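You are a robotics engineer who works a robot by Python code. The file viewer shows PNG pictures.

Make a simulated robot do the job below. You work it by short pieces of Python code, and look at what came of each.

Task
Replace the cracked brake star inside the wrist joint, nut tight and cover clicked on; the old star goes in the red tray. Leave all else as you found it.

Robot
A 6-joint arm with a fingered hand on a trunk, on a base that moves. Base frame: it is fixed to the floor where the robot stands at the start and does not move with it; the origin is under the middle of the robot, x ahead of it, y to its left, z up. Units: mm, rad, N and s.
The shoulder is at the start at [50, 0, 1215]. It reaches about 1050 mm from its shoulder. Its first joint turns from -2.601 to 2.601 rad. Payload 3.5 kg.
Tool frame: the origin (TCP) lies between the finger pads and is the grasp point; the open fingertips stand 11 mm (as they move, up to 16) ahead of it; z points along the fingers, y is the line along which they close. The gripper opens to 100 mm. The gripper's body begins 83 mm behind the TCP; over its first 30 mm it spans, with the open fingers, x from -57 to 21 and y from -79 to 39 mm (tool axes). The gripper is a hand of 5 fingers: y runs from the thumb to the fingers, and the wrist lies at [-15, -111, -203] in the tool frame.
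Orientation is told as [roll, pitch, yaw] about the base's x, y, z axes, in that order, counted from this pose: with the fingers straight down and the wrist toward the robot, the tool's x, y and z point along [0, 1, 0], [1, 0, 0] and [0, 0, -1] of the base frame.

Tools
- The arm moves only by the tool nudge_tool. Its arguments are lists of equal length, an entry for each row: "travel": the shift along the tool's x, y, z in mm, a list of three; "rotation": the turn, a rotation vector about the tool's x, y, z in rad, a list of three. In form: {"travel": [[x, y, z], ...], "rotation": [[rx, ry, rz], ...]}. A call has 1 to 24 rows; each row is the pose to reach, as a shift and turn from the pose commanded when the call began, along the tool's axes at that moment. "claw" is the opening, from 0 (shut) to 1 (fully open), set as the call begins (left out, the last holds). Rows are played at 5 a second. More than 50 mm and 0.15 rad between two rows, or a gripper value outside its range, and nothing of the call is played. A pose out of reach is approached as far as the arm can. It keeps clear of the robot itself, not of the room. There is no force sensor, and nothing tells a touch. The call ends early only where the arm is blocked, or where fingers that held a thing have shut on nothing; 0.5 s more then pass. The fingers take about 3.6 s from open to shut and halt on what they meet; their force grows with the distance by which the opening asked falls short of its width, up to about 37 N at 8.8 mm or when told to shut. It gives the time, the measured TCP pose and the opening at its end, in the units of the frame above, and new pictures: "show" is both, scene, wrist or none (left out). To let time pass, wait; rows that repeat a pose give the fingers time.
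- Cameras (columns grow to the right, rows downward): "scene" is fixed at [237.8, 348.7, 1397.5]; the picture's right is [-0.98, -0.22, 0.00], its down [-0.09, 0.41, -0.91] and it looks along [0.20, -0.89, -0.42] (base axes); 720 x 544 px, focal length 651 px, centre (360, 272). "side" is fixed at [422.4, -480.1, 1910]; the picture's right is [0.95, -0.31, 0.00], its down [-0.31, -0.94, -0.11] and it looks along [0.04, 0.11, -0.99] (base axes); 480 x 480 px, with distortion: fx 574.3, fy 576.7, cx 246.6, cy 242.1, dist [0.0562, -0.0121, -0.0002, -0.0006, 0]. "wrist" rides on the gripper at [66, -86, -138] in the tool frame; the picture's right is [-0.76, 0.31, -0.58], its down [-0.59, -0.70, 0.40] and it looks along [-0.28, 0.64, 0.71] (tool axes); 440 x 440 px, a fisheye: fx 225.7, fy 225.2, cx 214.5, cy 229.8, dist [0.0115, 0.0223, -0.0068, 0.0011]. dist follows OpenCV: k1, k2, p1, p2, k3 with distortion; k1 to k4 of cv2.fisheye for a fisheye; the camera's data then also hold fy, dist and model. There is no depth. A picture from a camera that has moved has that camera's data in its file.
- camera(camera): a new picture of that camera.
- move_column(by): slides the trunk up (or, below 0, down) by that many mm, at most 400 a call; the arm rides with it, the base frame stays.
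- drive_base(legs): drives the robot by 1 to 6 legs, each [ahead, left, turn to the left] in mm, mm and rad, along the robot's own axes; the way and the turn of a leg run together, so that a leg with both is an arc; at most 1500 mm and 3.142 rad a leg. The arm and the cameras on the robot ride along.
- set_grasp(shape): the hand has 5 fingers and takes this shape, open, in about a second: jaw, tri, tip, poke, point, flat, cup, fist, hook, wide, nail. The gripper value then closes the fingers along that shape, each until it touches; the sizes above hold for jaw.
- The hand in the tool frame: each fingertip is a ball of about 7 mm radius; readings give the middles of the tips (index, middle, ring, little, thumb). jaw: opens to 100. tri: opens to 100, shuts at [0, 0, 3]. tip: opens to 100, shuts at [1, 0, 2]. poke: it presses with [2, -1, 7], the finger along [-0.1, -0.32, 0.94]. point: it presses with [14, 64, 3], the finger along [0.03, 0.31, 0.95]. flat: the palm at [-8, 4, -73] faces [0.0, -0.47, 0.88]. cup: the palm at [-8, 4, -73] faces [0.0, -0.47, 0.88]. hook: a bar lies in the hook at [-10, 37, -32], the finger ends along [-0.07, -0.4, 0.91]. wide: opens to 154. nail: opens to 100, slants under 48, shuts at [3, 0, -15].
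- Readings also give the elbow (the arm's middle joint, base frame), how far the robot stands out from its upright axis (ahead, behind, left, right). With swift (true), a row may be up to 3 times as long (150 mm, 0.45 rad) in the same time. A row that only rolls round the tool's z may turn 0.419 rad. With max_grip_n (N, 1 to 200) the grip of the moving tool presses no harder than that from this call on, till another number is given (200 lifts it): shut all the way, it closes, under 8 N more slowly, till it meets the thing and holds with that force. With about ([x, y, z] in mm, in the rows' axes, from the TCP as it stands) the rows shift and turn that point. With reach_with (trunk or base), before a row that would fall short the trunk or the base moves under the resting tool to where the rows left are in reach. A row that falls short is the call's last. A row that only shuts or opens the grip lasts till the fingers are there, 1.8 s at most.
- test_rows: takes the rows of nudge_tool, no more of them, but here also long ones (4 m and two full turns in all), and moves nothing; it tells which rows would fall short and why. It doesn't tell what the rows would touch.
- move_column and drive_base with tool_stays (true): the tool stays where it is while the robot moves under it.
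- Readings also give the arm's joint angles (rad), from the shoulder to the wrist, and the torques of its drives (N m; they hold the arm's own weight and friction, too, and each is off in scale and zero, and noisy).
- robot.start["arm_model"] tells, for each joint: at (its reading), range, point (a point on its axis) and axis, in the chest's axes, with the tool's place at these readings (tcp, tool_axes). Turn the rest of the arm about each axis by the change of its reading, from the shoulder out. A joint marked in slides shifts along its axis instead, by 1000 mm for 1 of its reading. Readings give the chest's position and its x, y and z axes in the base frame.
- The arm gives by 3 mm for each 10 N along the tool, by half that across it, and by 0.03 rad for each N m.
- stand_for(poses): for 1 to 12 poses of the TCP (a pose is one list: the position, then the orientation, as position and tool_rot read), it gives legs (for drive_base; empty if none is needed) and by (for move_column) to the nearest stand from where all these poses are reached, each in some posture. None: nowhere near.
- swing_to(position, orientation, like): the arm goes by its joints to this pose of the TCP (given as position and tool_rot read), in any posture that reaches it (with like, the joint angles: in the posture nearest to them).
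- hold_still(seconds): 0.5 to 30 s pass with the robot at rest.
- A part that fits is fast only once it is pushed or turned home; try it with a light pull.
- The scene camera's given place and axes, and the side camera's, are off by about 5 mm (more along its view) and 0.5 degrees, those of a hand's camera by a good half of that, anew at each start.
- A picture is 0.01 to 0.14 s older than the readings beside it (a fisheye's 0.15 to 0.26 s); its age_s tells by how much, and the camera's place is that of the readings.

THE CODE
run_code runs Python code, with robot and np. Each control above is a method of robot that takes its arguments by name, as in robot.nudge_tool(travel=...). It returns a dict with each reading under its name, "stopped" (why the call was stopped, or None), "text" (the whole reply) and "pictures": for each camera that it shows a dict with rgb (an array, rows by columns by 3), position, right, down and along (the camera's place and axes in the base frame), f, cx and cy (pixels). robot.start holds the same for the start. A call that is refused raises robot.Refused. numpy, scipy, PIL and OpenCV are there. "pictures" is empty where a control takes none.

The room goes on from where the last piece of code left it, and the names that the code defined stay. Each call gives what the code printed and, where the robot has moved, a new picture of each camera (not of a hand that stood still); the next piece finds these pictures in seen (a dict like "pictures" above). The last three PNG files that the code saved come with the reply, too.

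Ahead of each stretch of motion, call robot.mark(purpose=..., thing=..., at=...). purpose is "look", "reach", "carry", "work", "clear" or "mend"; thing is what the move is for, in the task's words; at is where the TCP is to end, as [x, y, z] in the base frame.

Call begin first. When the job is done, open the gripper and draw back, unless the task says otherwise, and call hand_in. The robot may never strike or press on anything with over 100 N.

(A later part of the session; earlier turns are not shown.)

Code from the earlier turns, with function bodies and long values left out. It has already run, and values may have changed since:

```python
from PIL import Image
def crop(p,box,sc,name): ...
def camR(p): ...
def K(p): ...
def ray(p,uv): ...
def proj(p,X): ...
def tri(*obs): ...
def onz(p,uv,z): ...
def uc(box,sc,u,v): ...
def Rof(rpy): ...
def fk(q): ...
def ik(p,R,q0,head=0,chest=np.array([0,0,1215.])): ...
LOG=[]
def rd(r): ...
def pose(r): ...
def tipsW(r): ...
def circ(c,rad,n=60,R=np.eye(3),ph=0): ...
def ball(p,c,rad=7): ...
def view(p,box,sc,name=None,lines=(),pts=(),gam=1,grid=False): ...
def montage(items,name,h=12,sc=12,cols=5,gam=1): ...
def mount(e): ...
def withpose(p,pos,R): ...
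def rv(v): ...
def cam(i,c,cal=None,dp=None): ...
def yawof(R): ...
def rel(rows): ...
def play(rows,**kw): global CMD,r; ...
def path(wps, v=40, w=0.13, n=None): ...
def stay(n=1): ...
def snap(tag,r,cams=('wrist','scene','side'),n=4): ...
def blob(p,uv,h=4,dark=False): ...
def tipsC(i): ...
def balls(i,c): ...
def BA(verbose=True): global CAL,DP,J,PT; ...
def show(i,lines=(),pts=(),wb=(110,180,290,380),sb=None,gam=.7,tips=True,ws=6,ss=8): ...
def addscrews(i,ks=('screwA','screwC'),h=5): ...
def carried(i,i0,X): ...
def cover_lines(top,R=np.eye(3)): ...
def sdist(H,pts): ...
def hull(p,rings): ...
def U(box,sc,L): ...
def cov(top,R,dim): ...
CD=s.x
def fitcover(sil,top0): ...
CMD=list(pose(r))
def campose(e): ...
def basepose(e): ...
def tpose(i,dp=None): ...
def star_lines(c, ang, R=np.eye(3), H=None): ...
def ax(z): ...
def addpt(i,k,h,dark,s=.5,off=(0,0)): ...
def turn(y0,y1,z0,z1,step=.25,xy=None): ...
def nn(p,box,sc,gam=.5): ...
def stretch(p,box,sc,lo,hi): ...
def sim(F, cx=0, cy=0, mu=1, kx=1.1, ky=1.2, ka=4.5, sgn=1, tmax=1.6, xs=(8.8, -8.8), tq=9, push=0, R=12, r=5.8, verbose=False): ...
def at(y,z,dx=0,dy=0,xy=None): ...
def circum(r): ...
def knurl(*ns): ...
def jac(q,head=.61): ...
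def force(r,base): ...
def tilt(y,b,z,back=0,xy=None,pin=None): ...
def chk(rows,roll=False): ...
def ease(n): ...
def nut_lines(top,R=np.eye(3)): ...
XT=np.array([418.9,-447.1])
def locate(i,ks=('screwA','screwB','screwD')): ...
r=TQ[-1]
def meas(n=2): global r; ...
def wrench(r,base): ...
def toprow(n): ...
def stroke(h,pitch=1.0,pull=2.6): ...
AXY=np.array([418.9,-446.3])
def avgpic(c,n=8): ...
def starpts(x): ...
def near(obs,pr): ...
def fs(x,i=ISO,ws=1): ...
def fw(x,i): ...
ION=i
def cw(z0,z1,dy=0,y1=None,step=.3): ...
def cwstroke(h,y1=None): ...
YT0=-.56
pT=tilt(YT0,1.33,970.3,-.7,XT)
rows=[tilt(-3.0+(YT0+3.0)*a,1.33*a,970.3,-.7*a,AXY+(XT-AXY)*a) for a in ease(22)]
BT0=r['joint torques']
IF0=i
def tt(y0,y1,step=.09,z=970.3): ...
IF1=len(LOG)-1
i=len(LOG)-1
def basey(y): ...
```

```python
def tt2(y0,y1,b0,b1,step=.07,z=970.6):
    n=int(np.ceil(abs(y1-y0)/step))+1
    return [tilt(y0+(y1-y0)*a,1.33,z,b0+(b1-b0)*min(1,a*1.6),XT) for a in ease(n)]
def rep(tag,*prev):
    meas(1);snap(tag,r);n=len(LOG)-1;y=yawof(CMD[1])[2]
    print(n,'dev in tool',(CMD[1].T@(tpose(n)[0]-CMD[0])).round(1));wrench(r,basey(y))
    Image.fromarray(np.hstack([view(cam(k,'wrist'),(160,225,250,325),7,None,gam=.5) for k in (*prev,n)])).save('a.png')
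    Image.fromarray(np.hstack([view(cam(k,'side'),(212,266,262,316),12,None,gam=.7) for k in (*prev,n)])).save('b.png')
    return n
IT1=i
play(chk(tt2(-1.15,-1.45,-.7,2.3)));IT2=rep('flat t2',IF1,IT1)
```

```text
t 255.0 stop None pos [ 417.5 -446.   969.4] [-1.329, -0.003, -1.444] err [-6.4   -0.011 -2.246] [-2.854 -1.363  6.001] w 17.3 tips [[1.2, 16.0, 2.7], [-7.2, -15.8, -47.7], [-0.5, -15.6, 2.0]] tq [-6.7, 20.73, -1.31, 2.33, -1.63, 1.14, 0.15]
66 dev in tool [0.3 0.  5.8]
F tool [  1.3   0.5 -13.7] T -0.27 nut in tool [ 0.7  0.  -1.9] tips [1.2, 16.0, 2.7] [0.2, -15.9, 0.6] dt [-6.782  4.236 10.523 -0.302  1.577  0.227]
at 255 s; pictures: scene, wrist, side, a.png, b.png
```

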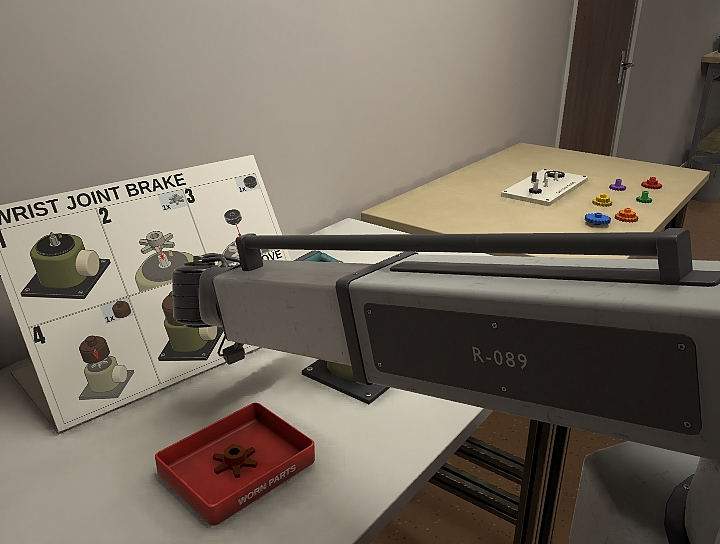

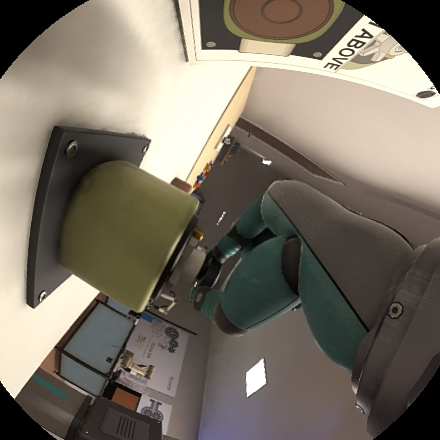

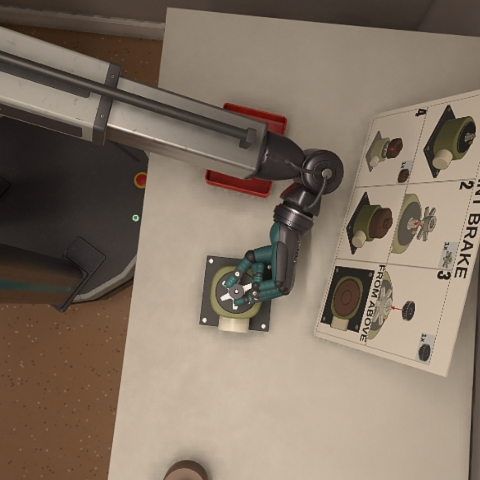

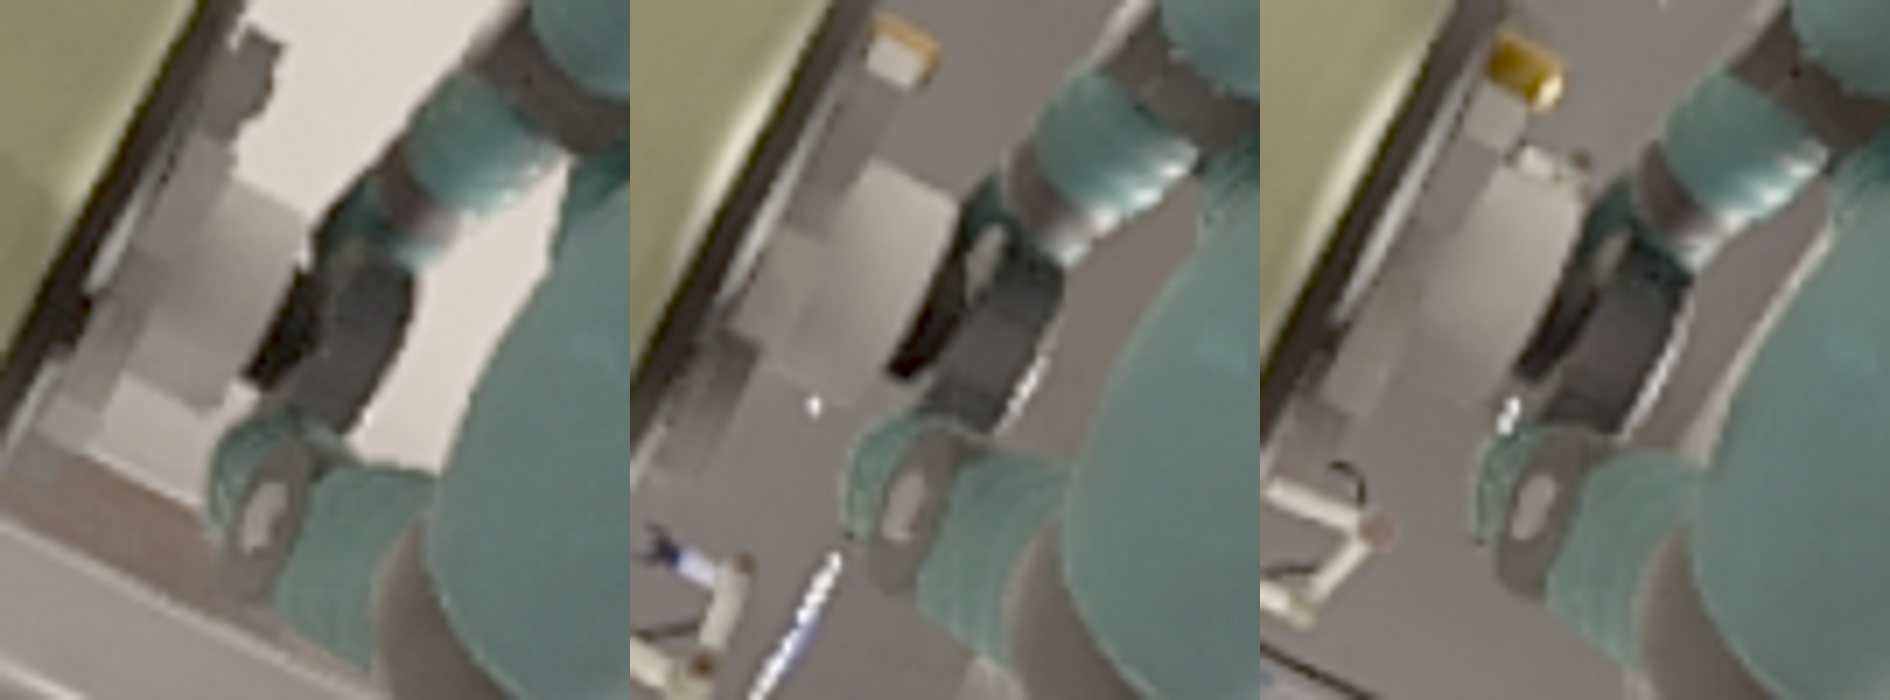

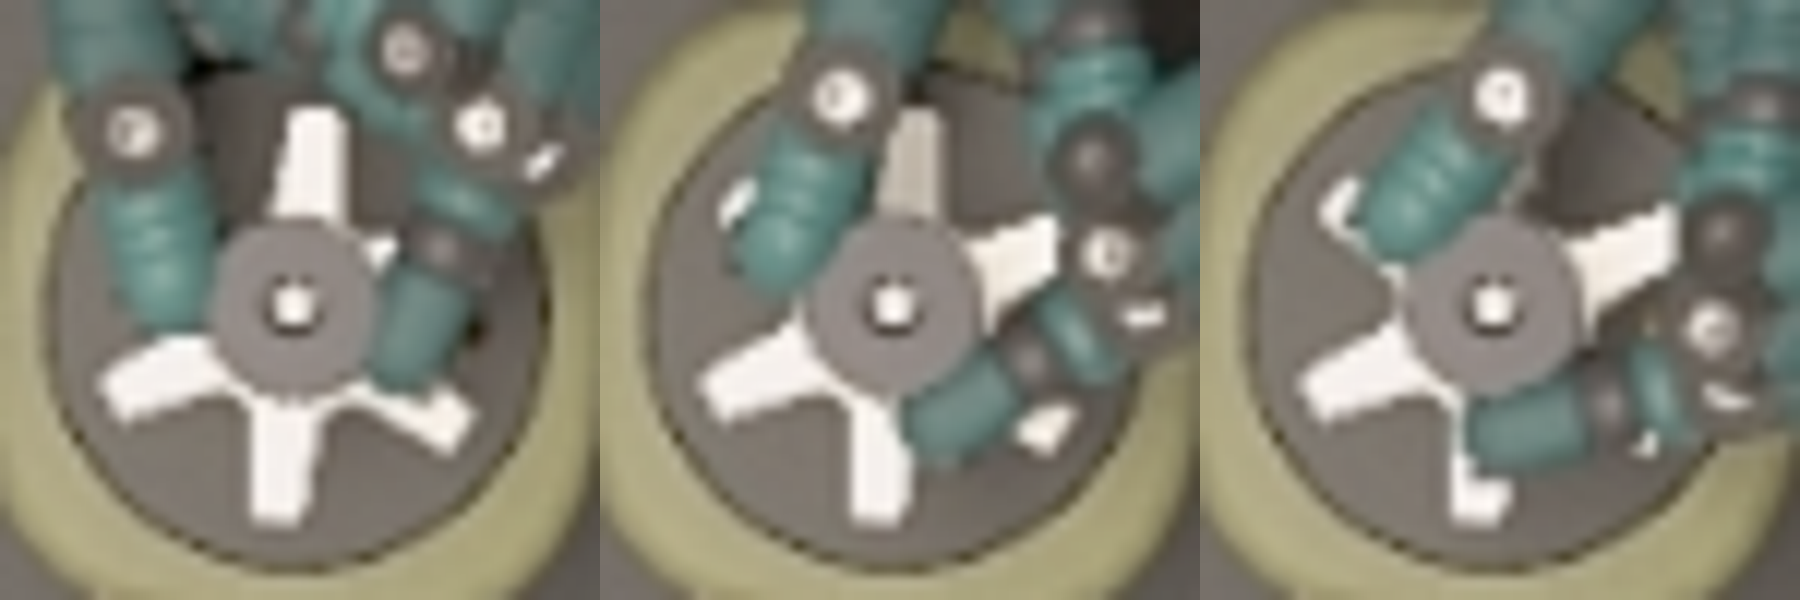

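```python
print({k:np.round(v).tolist() for k,v in PT.items()})
cs,cd=cam(ION,'scene'),cam(ION,'side')
A_,e1=tri((cs,(313,325)),(cd,(316,335)));B_,e2=tri((cs,(57,433)),(cd,(374,113)));C_,e3=tri((cs,(254,154)),(cd,(447,376)))
print(A_,B_,C_,e1,e2,e3)
nb=np.cross(B_-A_,C_-A_);nb/=np.linalg.norm(nb);nb*=np.sign(nb@(ax(970)-A_))
am=robot.start['arm_model'];print(am)
for y in (-1.45,-1.6,-1.72):
    p,R=tilt(y,1.33,970.6,0,XT)
    print(y,[(round(nb@(p+R@np.array(q)-A_))) for q in ([-15,-111,-203],[66,-86,-138])],(p+R@[-15,-111,-203]).round())
```

```text
{'star': [283.0, -584.0, 876.0], 'boardTop': [649.0, -645.0, 1125.0], 'tbl': [462.0, 109.0, 858.0], 'tbl2': [33.0, -849.0, 858.0], 'pin': [441.0, -457.0, 949.0], 'cov2': [237.0, -728.0, 921.0], 'knobtop': [420.0, -447.0, 999.0], 'nuttop': [420.0, -447.0, 973.0], 'screwA': [393.0, -377.0, 869.0], 'screwB': [489.0, -420.0, 869.0], 'screwC': [350.0, -473.0, 869.0], 'screwD': [446.0, -517.0, 869.0]}
[ 529.447 -563.215  858.929] [ 765.049 -211.254  863.897] [ 648.51  -645.386 1125.001] [2.3, 2.3] [1.6, 1.6] [2.1, 2.1]
{'at': [1.79036, 1.61809, 0.0, 0.1487, 0.63739, -1.74009, -1.7188], 'range': [[-2.56563, 2.56563], [0.66323, 2.40855], [0.0, 0.0], [0.0, 0.33161], [-2.86234, 2.86234], [-2.00713, 2.00713], [-3.00197, 3.00197]], 'point': [[52.3, 0.8, -129.8], [52.5, 0.9, 0.2], [-25.7, -350.1, 17.6], [-62.4, -514.5, 25.8], [-62.4, -514.5, 25.8], [-84.1, -612.0, 30.6], [-45.2, -612.0, -21.4]], 'axis': [[-0.0021, -0.0007, -1.0], [-0.976, 0.2178, 0.0019], [0.0, 0.0, 0.0], [-0.2174, -0.9749, 0.0484], [-0.2174, -0.9749, 0.0484], [-0.7917, 0.1471, -0.5929], [0.5994, -0.0006, -0.8005]], 'slides': [False, False, False, True, False, False, False], 'tcp': [26.5, -597.2, -172.6], 'tool_axes': [[0.0001, 1.0, -0.0007], [1.0, -0.0001, -0.0031], [-0.0031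, -0.0007, -1.0]]}
-1.45 [153, 123] [ 600. -313. 1034.]
-1.6 [126, 102] [ 619. -341. 1034.]
-1.72 [106, 86] [ 630. -366. 1034.]
at 255 s; pictures: none, as the robot has not moved
```

```python
play(chk(tt2(-1.45,-1.62,2.3,4.0,step=.05)));IT3=rep('flat t3',IT1,IT2)
```

```text
t 256.7 stop None pos [ 419.6 -445.7  970.1] [-1.332, -0.002, -1.617] err [-6.065  1.233 -1.951] [-1.902  2.093  2.998] w 16.7 tips [[-0.3, 15.8, 3.3], [-8.2, -16.1, -49.8], [0.9, -15.3, 3.2]] tq [-6.69, 21.74, -1.13, 4.37, -1.69, 1.31, 0.23]
67 dev in tool [ 0.2 -0.5  5.9]
F tool [  0.2   2.1 -14.6] T -0.42 nut in tool [0.1 1.3 0. ] tips [-0.3, 15.8, 3.3] [0.9, -15.3, 3.2] dt [-5.443  5.768 12.331 -0.733  1.87   0.242]
at 257 s; pictures: scene, wrist, side, a.png, b.png
```

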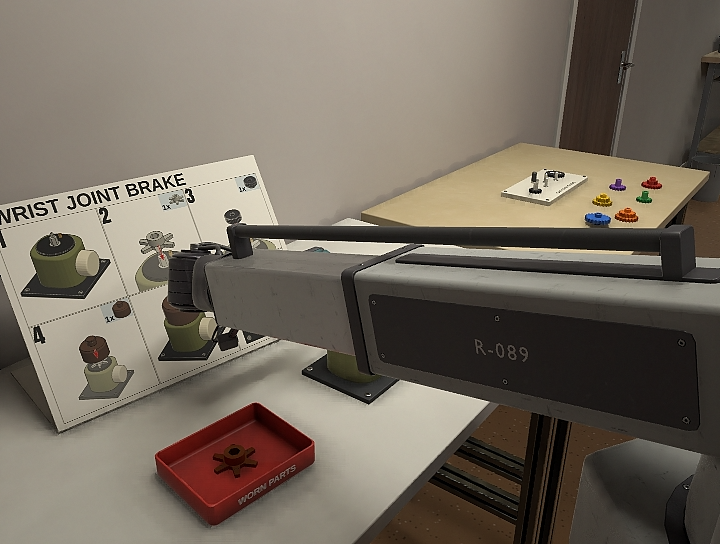

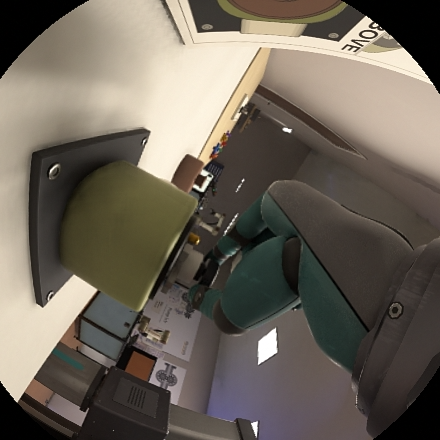

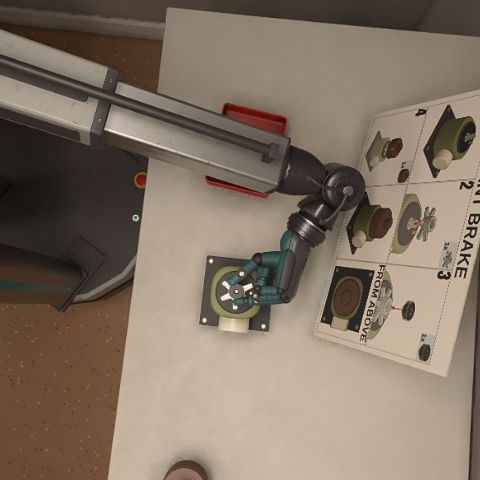

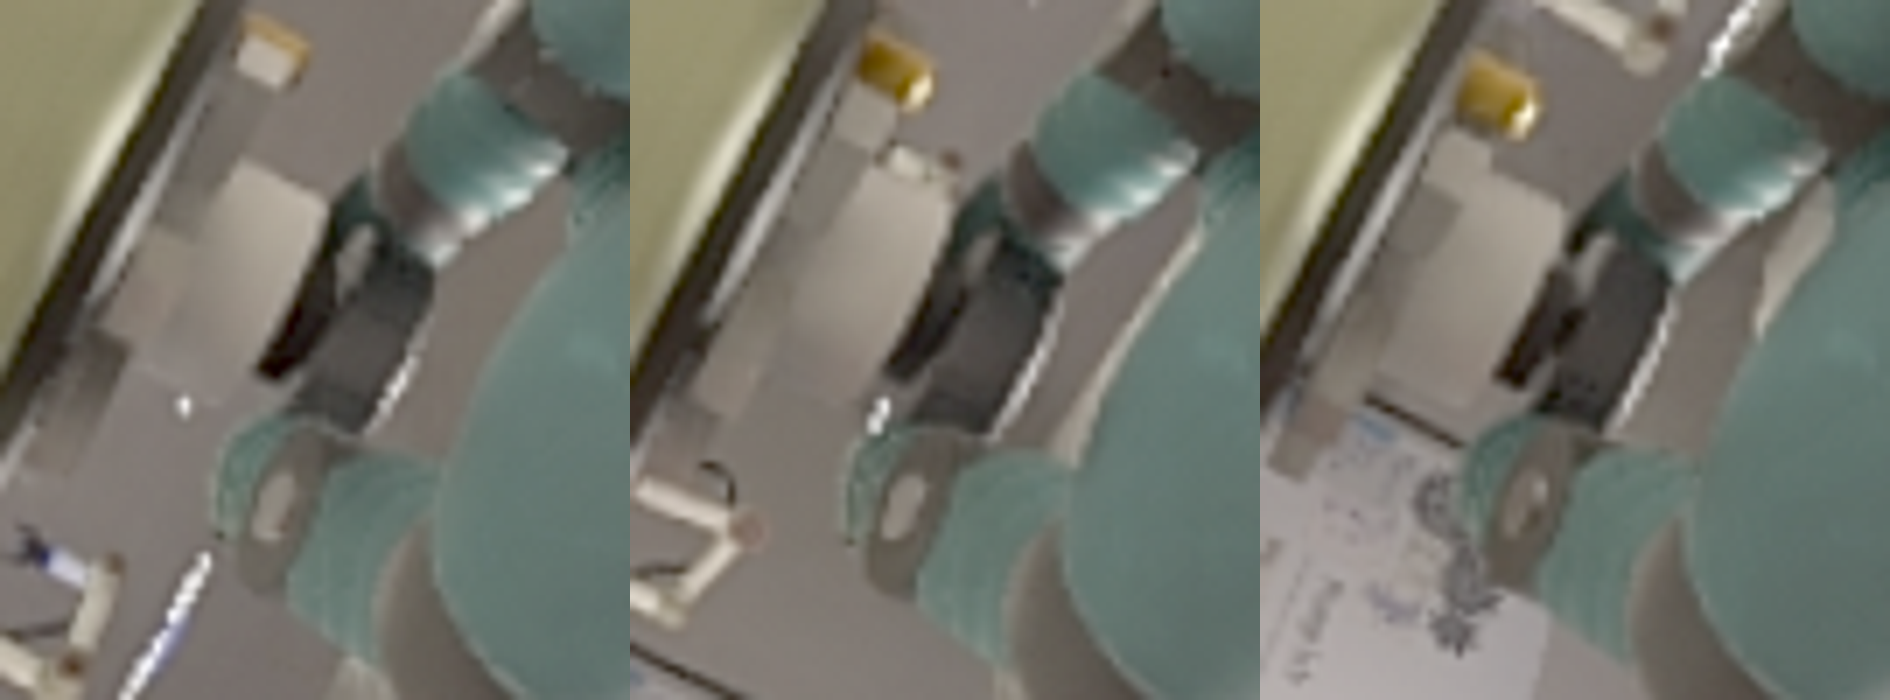

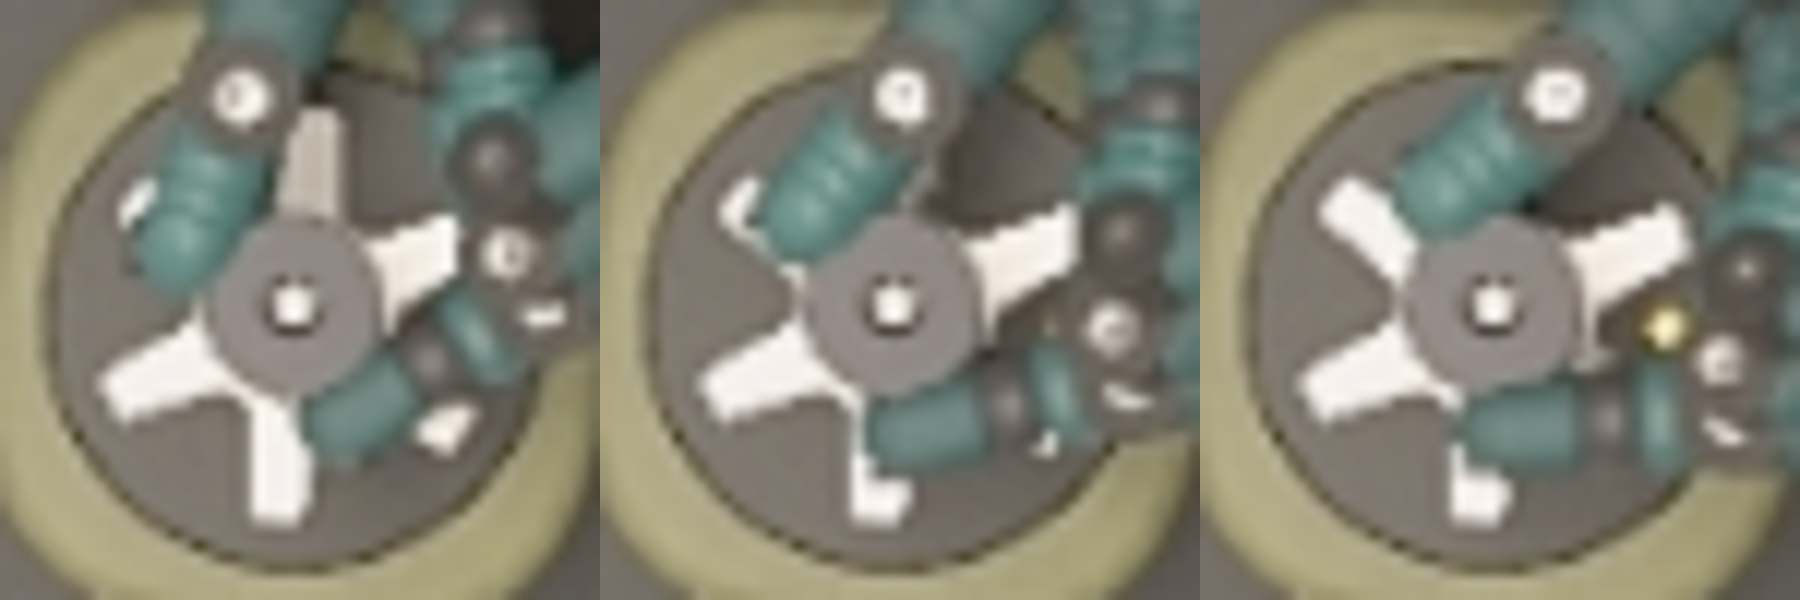

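```python
robot.mark(purpose='clear',thing='nut',at=[400,-475,1040])
play([tilt(-1.62,1.33,970.4,0,XT)],claw=.4)
snap('flat released',r,n=1)
rows=[]
for a in ease(15):
    s=max(0,(a-.35)/.65)**2
    rows.append(tilt(-1.62+1.1*a,1.33*(1-a),970.4+70*a,0,XT+np.array([-20,-28])*s))
chk(rows);play(rows);meas(1);snap('nut tight',r);i=len(LOG)-1;INT=i
for n in (6,62,i): print(n);print(LOG[n]['scene']['rgb'][297:308,351:370].mean(2).astype(int))
Image.fromarray(np.hstack([nn(LOG[n]['scene'],(345,284,377,324),12) for n in (6,15,25,i)])).save('b.png')
```

```text
t 257.8 stop None pos [ 423.2 -447.   970.5] [-1.33, -0.003, -1.619] err [ 1.415 -0.259 -0.397] [-2.996  0.146  1.   ] w 23.7 tips [[0.2, 17.8, 4.1], [-8.2, -16.1, -49.8], [-0.3, -19.7, 3.4]] tq [-1.51, 17.34, -1.0, -6.32, -1.08, -0.26, 0.1]
t 262.2 stop None pos [ 398.7 -473.9 1042.9] [-0.004, -0.002, -0.519] err [ 0.135  0.778 -0.4  ] [-4.465  0.25   0.996] w 33.2 tips [[-0.4, 27.3, 4.3], [-8.7, -11.9, -32.3], [-0.5, -28.2, 3.0]] tq [-0.3, 13.06, -0.94, 0.95, 0.41, 0.83, 0.02]
6
[[210 210 209 210 211 209 212 214 216 217 215 214 211 208 207 207 209 208 208]
 [209 209 212 217 230 244 253 227 233 232 232 228 252 242 221 213 208 206 208]
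 [211 216 238 229 168  95   0   3   4   3   3   2   0  88 244 251 228 211 208]
 [222 252 152   0  12  26  40  44  42  45  45  43  35  21   5   0 204 243 215]
 [212  69   8  36  43  44  49  45  54  44  35  48  48  43  43  30   2 130 242]
 [178   4  41  48  46  47  54   0   0   0   0   0  52  44  44  43  33   1 182]
 [150  11  46  46  45  45  50  47  10  14  12  36  50  43  45  44  42   3 197]
 [158   6  43  50  47  46  47  48  53  54  52  49  46  44  47  47  43   4 201]
 [157   3  29  36  49  53  55  52  50  50  51  49  47  47  38  38  27  12 197]
 [158   3  27  23  31  17   7  22  23  23   8  34  33  25  32  31  23   7 203]
 [151   1  28  26  27  26  27  37  24  57  25  25  25  26  32  31  38   6 200]]
62
[[221 210 211 209 209 209 212 215 217 216 218 214 210 211 208 208 225 255  61]
 [246 213 212 221 235 251 255 231 232 233 232 229 254 247 236 221 233 146   0]
 [209 244 245 185 184   0   1   0   1   1   1   1   0 101  76 249 255  84   0]
 [  0 235 166   0  12  29  38  39  40  41  42  40  30  21  10   0 130   0   9]
 [ 21  17  17  31  41  42  44  49  53  44  31  43  42  39  37  33  27   0  17]
 [ 29  30  44  42  43  41  40   6   0   0   0   0  46  41  39  40  37   1  16]
 [ 33  32  46  42  41  42  46  41  16   9  27  30  44  39  40  40  44  16  15]
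 [ 34   0  32  48  45  41  44  45  49  50  48  44  41  42  40  41  37  28  15]
 [ 34  13  22  14  43  49  49  50  47  46  48  46  46  44  34  24  21  13  17]
 [ 27  18  22  20   8  19   6  12  24  26  23   9  18  10  30  24  19  26  17]
 [ 20  23  21  17  20  23  27  24  25  23  27  29  30  30  26  26  19  20  14]]
69
[[209 210 210 209 210 210 211 214 217 217 216 214 209 207 207 208 208 207 207]
 [210 210 210 217 229 244 253 228 230 232 232 226 252 241 221 212 208 207 207]
 [211 216 239 229 169  96   0   5   6   6   5   6   0  88 242 252 228 213 209]
 [222 252 152   1  15  29  41  43  41  41  43  48  41  28   9   0 202 243 214]
 [212  68  10  37  46  46  48  66 107  95  56  50  51  47  47  37   6 130 243]
 [178   4  44  49  49  47  52  21   0   0   0   4  53  48  49  48  39   6 181]
 [157  12  46  46  48  49  50  48  14  16  12  38  55  48  49  50  48   3 194]
 [159  11  42  49  49  46  47  52  55  56  57  51  48  46  47  48  49   5 208]
 [160  16  35  41  50  51  48  47  44  43  41  42  42  43  68  64  39   7 205]
 [160   9  34  31  33  37  48  64  75  88  93  88  91  69  47  22  30  10 205]
 [153   6  36  32  33  27  27  22  19  18  18  18  19  17  20  32  37   6 201]]
at 268 s; pictures: scene, wrist, side, b.png
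```

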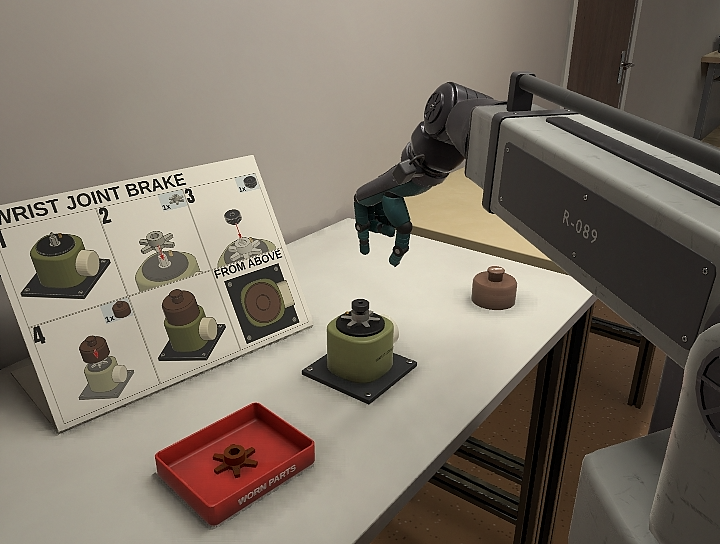

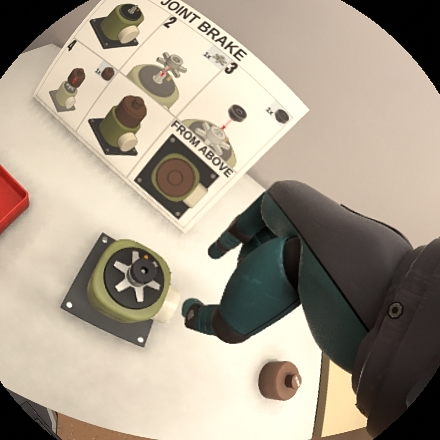

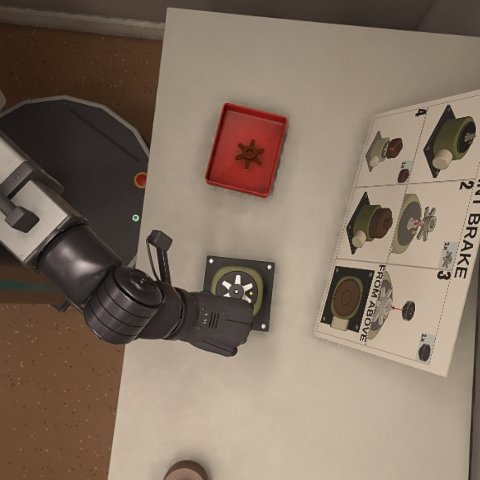

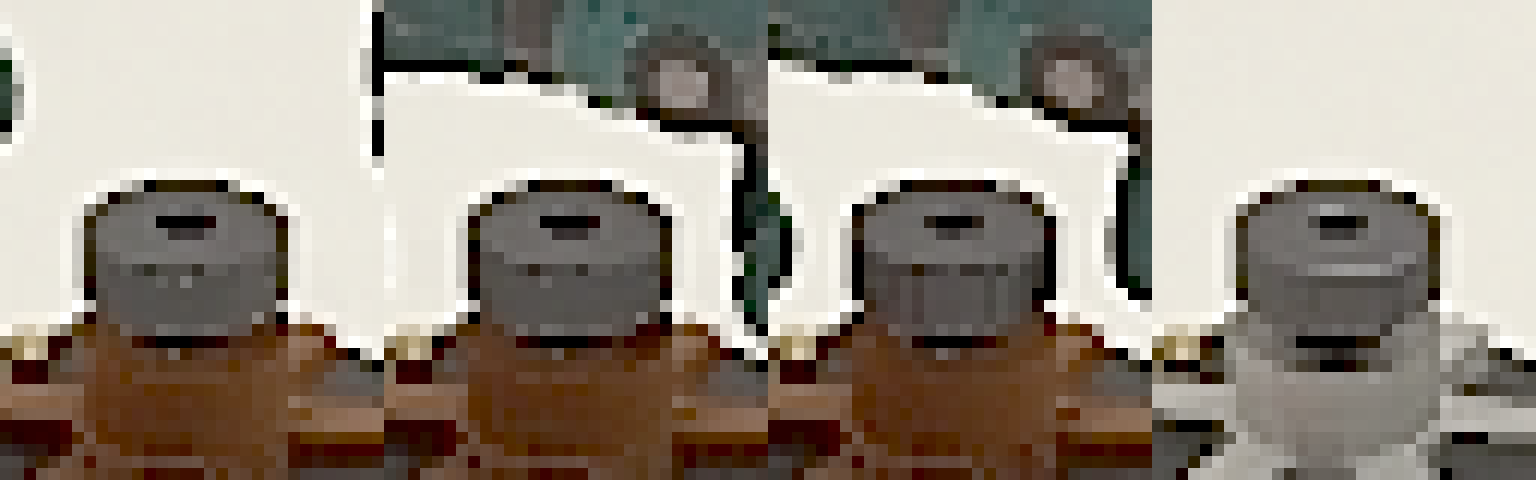

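```python
print([(n,LOG[n]['tag'],LOG[n]['r'].get('fingertips')) for n in range(0,6)])
print(CD)
Image.fromarray(np.hstack([view(cam(n,'wrist'),(130,200,270,360),4.5,None,gam=.6) for n in (2,3,4)])).save('a.png')
ims=[]
for n in (2,3,4):
    u,v=proj(cam(n,'scene'),tpose(n)[0])[0];ims.append(view(cam(n,'scene'),(int(u)-35,int(v)-30,int(u)+35,int(v)+60),8,None,gam=.6))
Image.fromarray(np.hstack(ims)).save('b.png')
Image.fromarray(np.hstack([view(cam(INT,'scene'),(466,258,522,314),10,None,gam=.7),view(cam(IF0,'wrist'),(88,288,144,344),10,None,gam=.6),view(cam(INT,'wrist'),(252,354,308,410),10,None,gam=.7)])).save('c.png')
```

```text
[(0, 'start', [[5.7, 54.5, 0.3], [-11.5, 57.0, 4.0], [-27.8, 57.0, 0.1], [-43.2, 52.8, -21.7], [0.3, -57.8, 4.2]]), (1, 'turned', [[9.1, 54.5, 0.5], [-9.2, 56.7, 4.5], [-23.8, -16.2, -40.9], [-32.9, -15.9, -48.1], [0.3, -57.8, 4.2]]), (2, 'over knob', [[8.7, 34.2, 4.5], [-9.1, 34.9, 3.0], [-23.1, -17.5, -40.4], [-33.5, -15.6, -49.1], [-0.5, -35.7, 3.0]]), (3, 'knob gripped', [[9.2, 14.9, 4.3], [-8.5, 16.7, 3.3], [-23.8, -19.7, -47.8], [-32.3, -18.0, -57.4], [0.3, -17.7, 2.1]]), (4, 'cover up', [[9.4, 4.6, 0.6], [-9.6, 22.3, 5.8], [-23.0, -19.0, -55.3], [-32.0, -16.7, -63.3], [-5.8, -11.8, 1.4]]), (5, 'cover lost', [[9.4, 11.6, 2.8], [-8.8, 2.6, 1.6], [-24.3, -17.0, -42.8], [-34.1, -17.7, -49.1], [2.1, -0.7, 2.3]])]
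[38.499 18.466 60.054  3.568]
at 268 s; pictures: a.png, b.png, c.png
```

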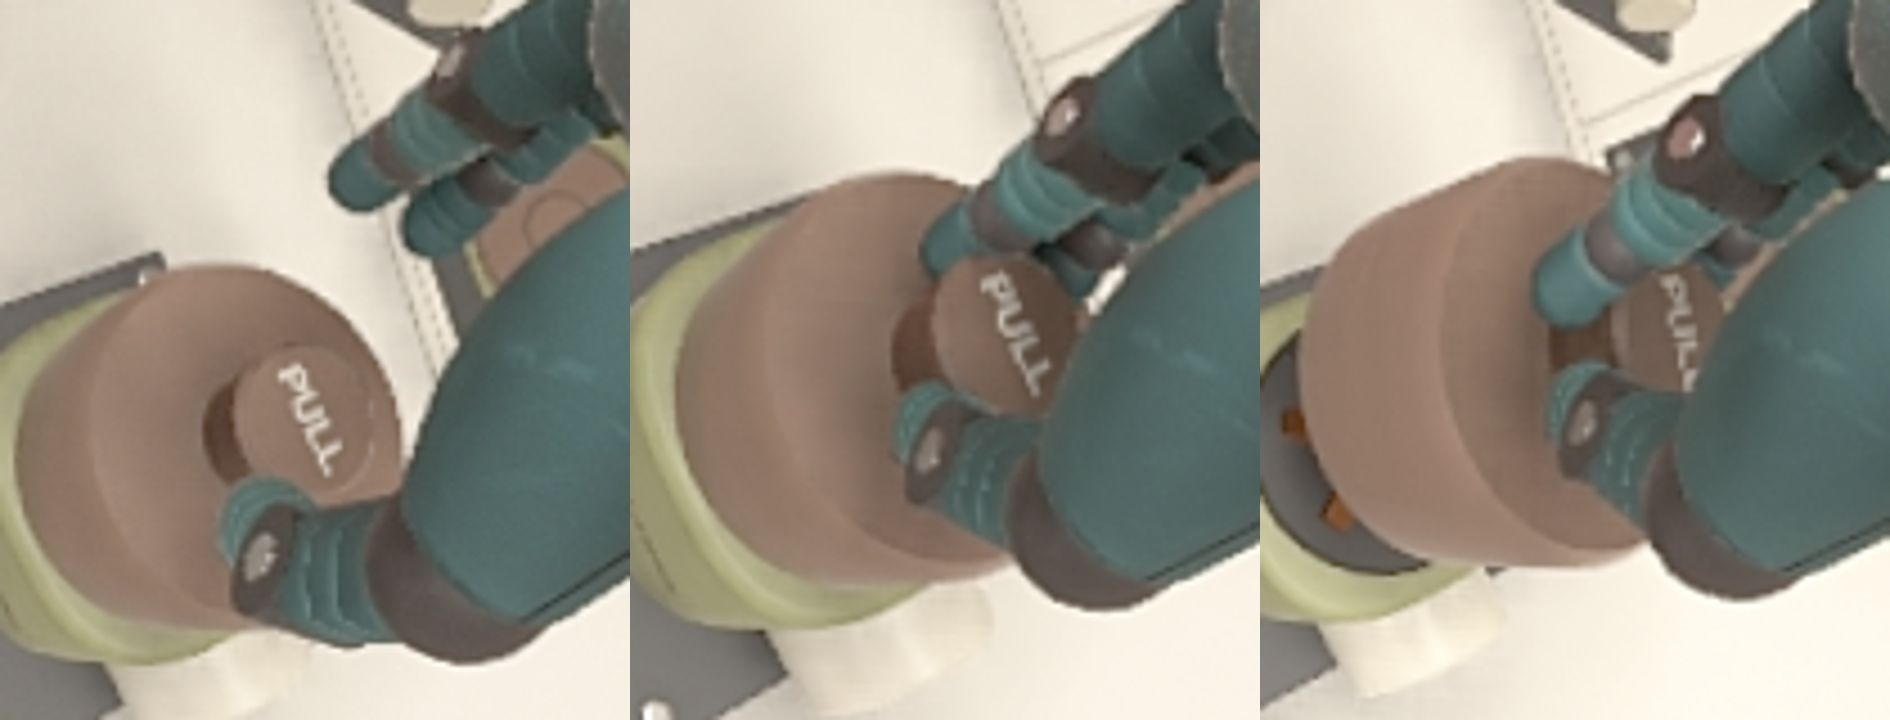

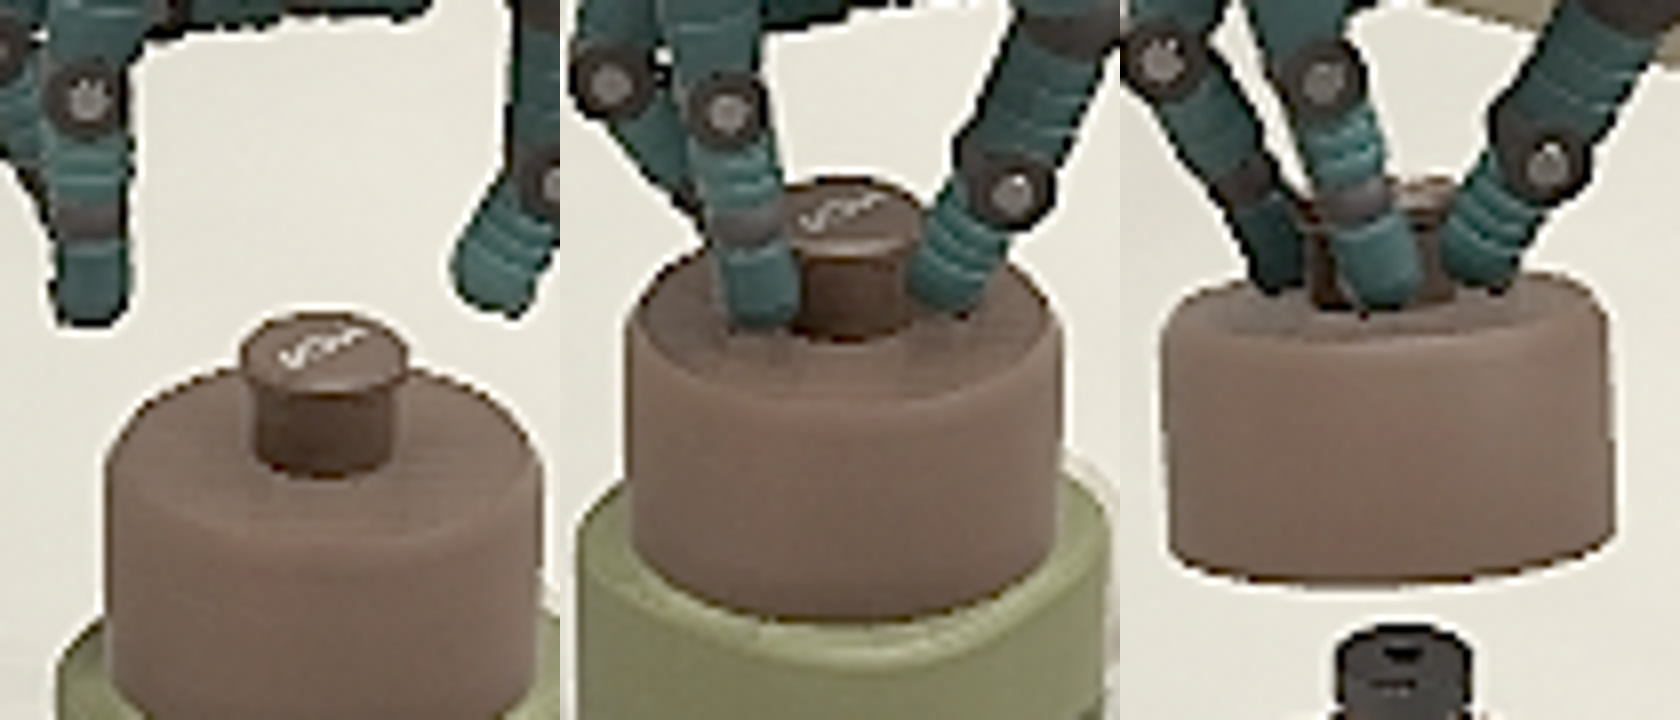

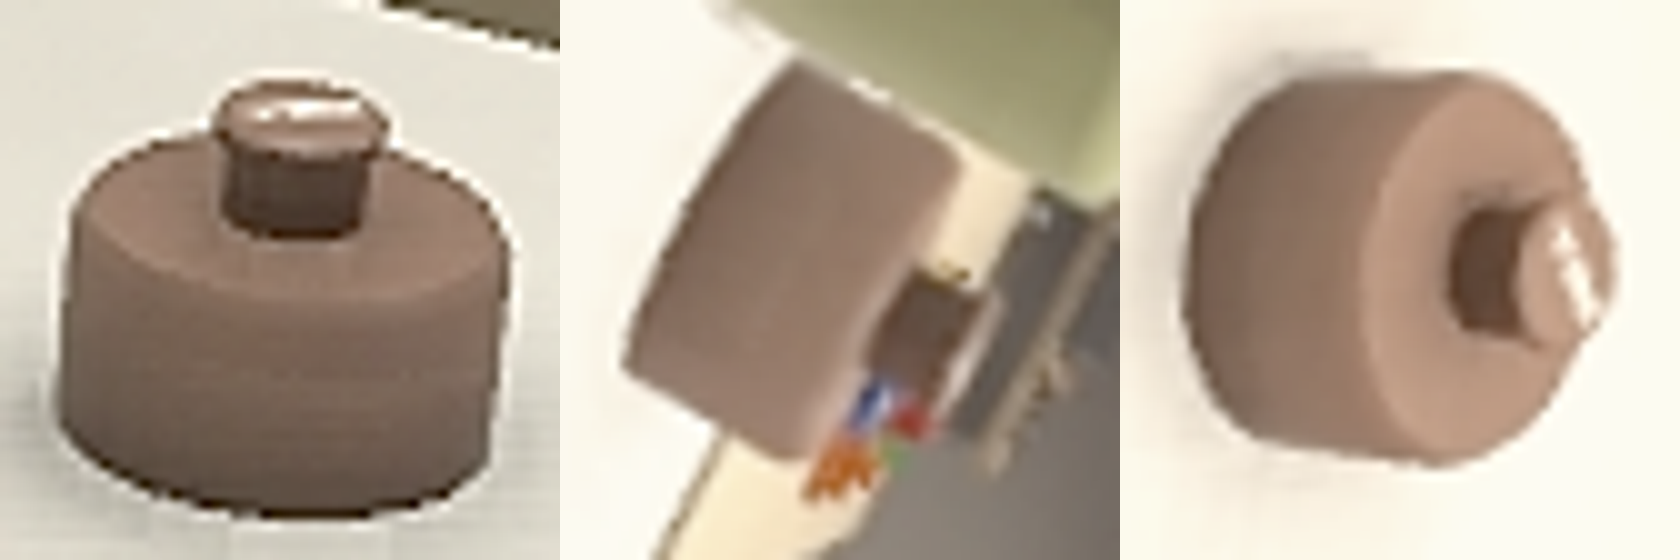

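```python
a=onz(cam(2,'wrist'),uc((130,200),4.5,290,378),999.3);b_=onz(cam(2,'wrist'),uc((130,200),4.5,327,462),999.3)
TXT0=np.arctan2(*(b_-a)[[1,0]]);print('text dir at start',np.rad2deg(TXT0))
a=onz(cam(INT,'wrist'),uc((252,354),10,442,235),921);b_=onz(cam(INT,'wrist'),uc((252,354),10,468,315),921);print(np.rad2deg(np.arctan2(*(b_-a)[[1,0]])))
ims=[]
for n in (5,INT,61):
    u,v=proj(cam(n,'wrist'),PT['cov2'])[0];print(n,u,v);ims.append(view(cam(n,'wrist'),(int(u)-20,int(v)-20,int(u)+20,int(v)+20),14,None,cover_lines(PT['cov2'])[:1],gam=1))
Image.fromarray(np.hstack(ims)).save('a.png')
print(tri((cam(INT,'scene'),uc((466,258),10,302,111)),(cam(INT,'wrist'),uc((252,354),10,452,272))),PT['cov2'])
print(r['joint angles'])
```

```text
text dir at start -116.86394127760049
-164.24657895340567
5 188.09556484192905 473.245266552461
69 295.8361301239663 380.9551247368188
61 207.6503009662137 108.34491676219747
(array([ 235.071, -734.112,  918.444]), [0.0, 0.0]) [ 236.646 -727.943  920.987]
[1.67, 1.63, 0.0, 0.045, 0.354, -1.079, -0.621]
at 268 s; pictures: a.png
```

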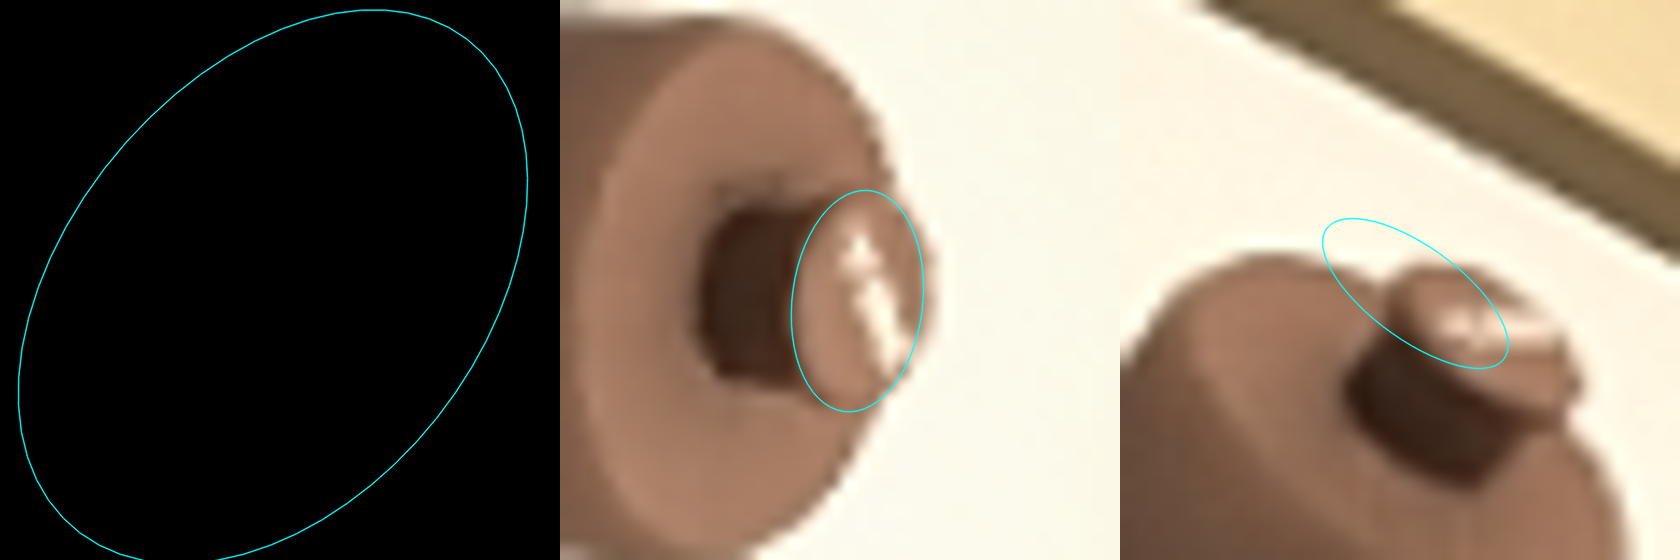

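```python
YC=-.6;CV=PT['cov2'].copy();CC=CV[:2]-[.8,-.4]
robot.mark(purpose='reach',thing='cover',at=[*CC,915])
rows=path([[CC[0]+45,CC[1]+70,1010,YC],[CC[0]+3,CC[1]+5,962,YC],[*CC,940,YC]],v=32)
chk(rows);play(rows,claw=.48);meas(1);snap('over cover',r);i=len(LOG)-1;IOC=i
print(tpose(i)[0]-CMD[0])
show(i,cover_lines(CV),wb=(115,220,265,370),ws=6)
```

```text
t 272.5 stop None pos [ 236.9 -727.3  940.6] [-0.001, -0.002, -0.6] err [1.054 0.243 0.6  ] [-1.955 -1.086 -0.001] w 52.2 tips [[0.0, 30.2, 4.6], [-8.7, -11.9, -32.3], [0.3, -31.4, 2.5]] tq [-0.64, 17.94, -1.31, -2.59, 0.55, 0.41, -0.11]
[ 0.681 -0.367  0.428]
boxes (115, 220, 265, 370) 6 [436. 209. 556. 329.] 8
at 273 s; pictures: scene, wrist, side, a.png, b.png
```

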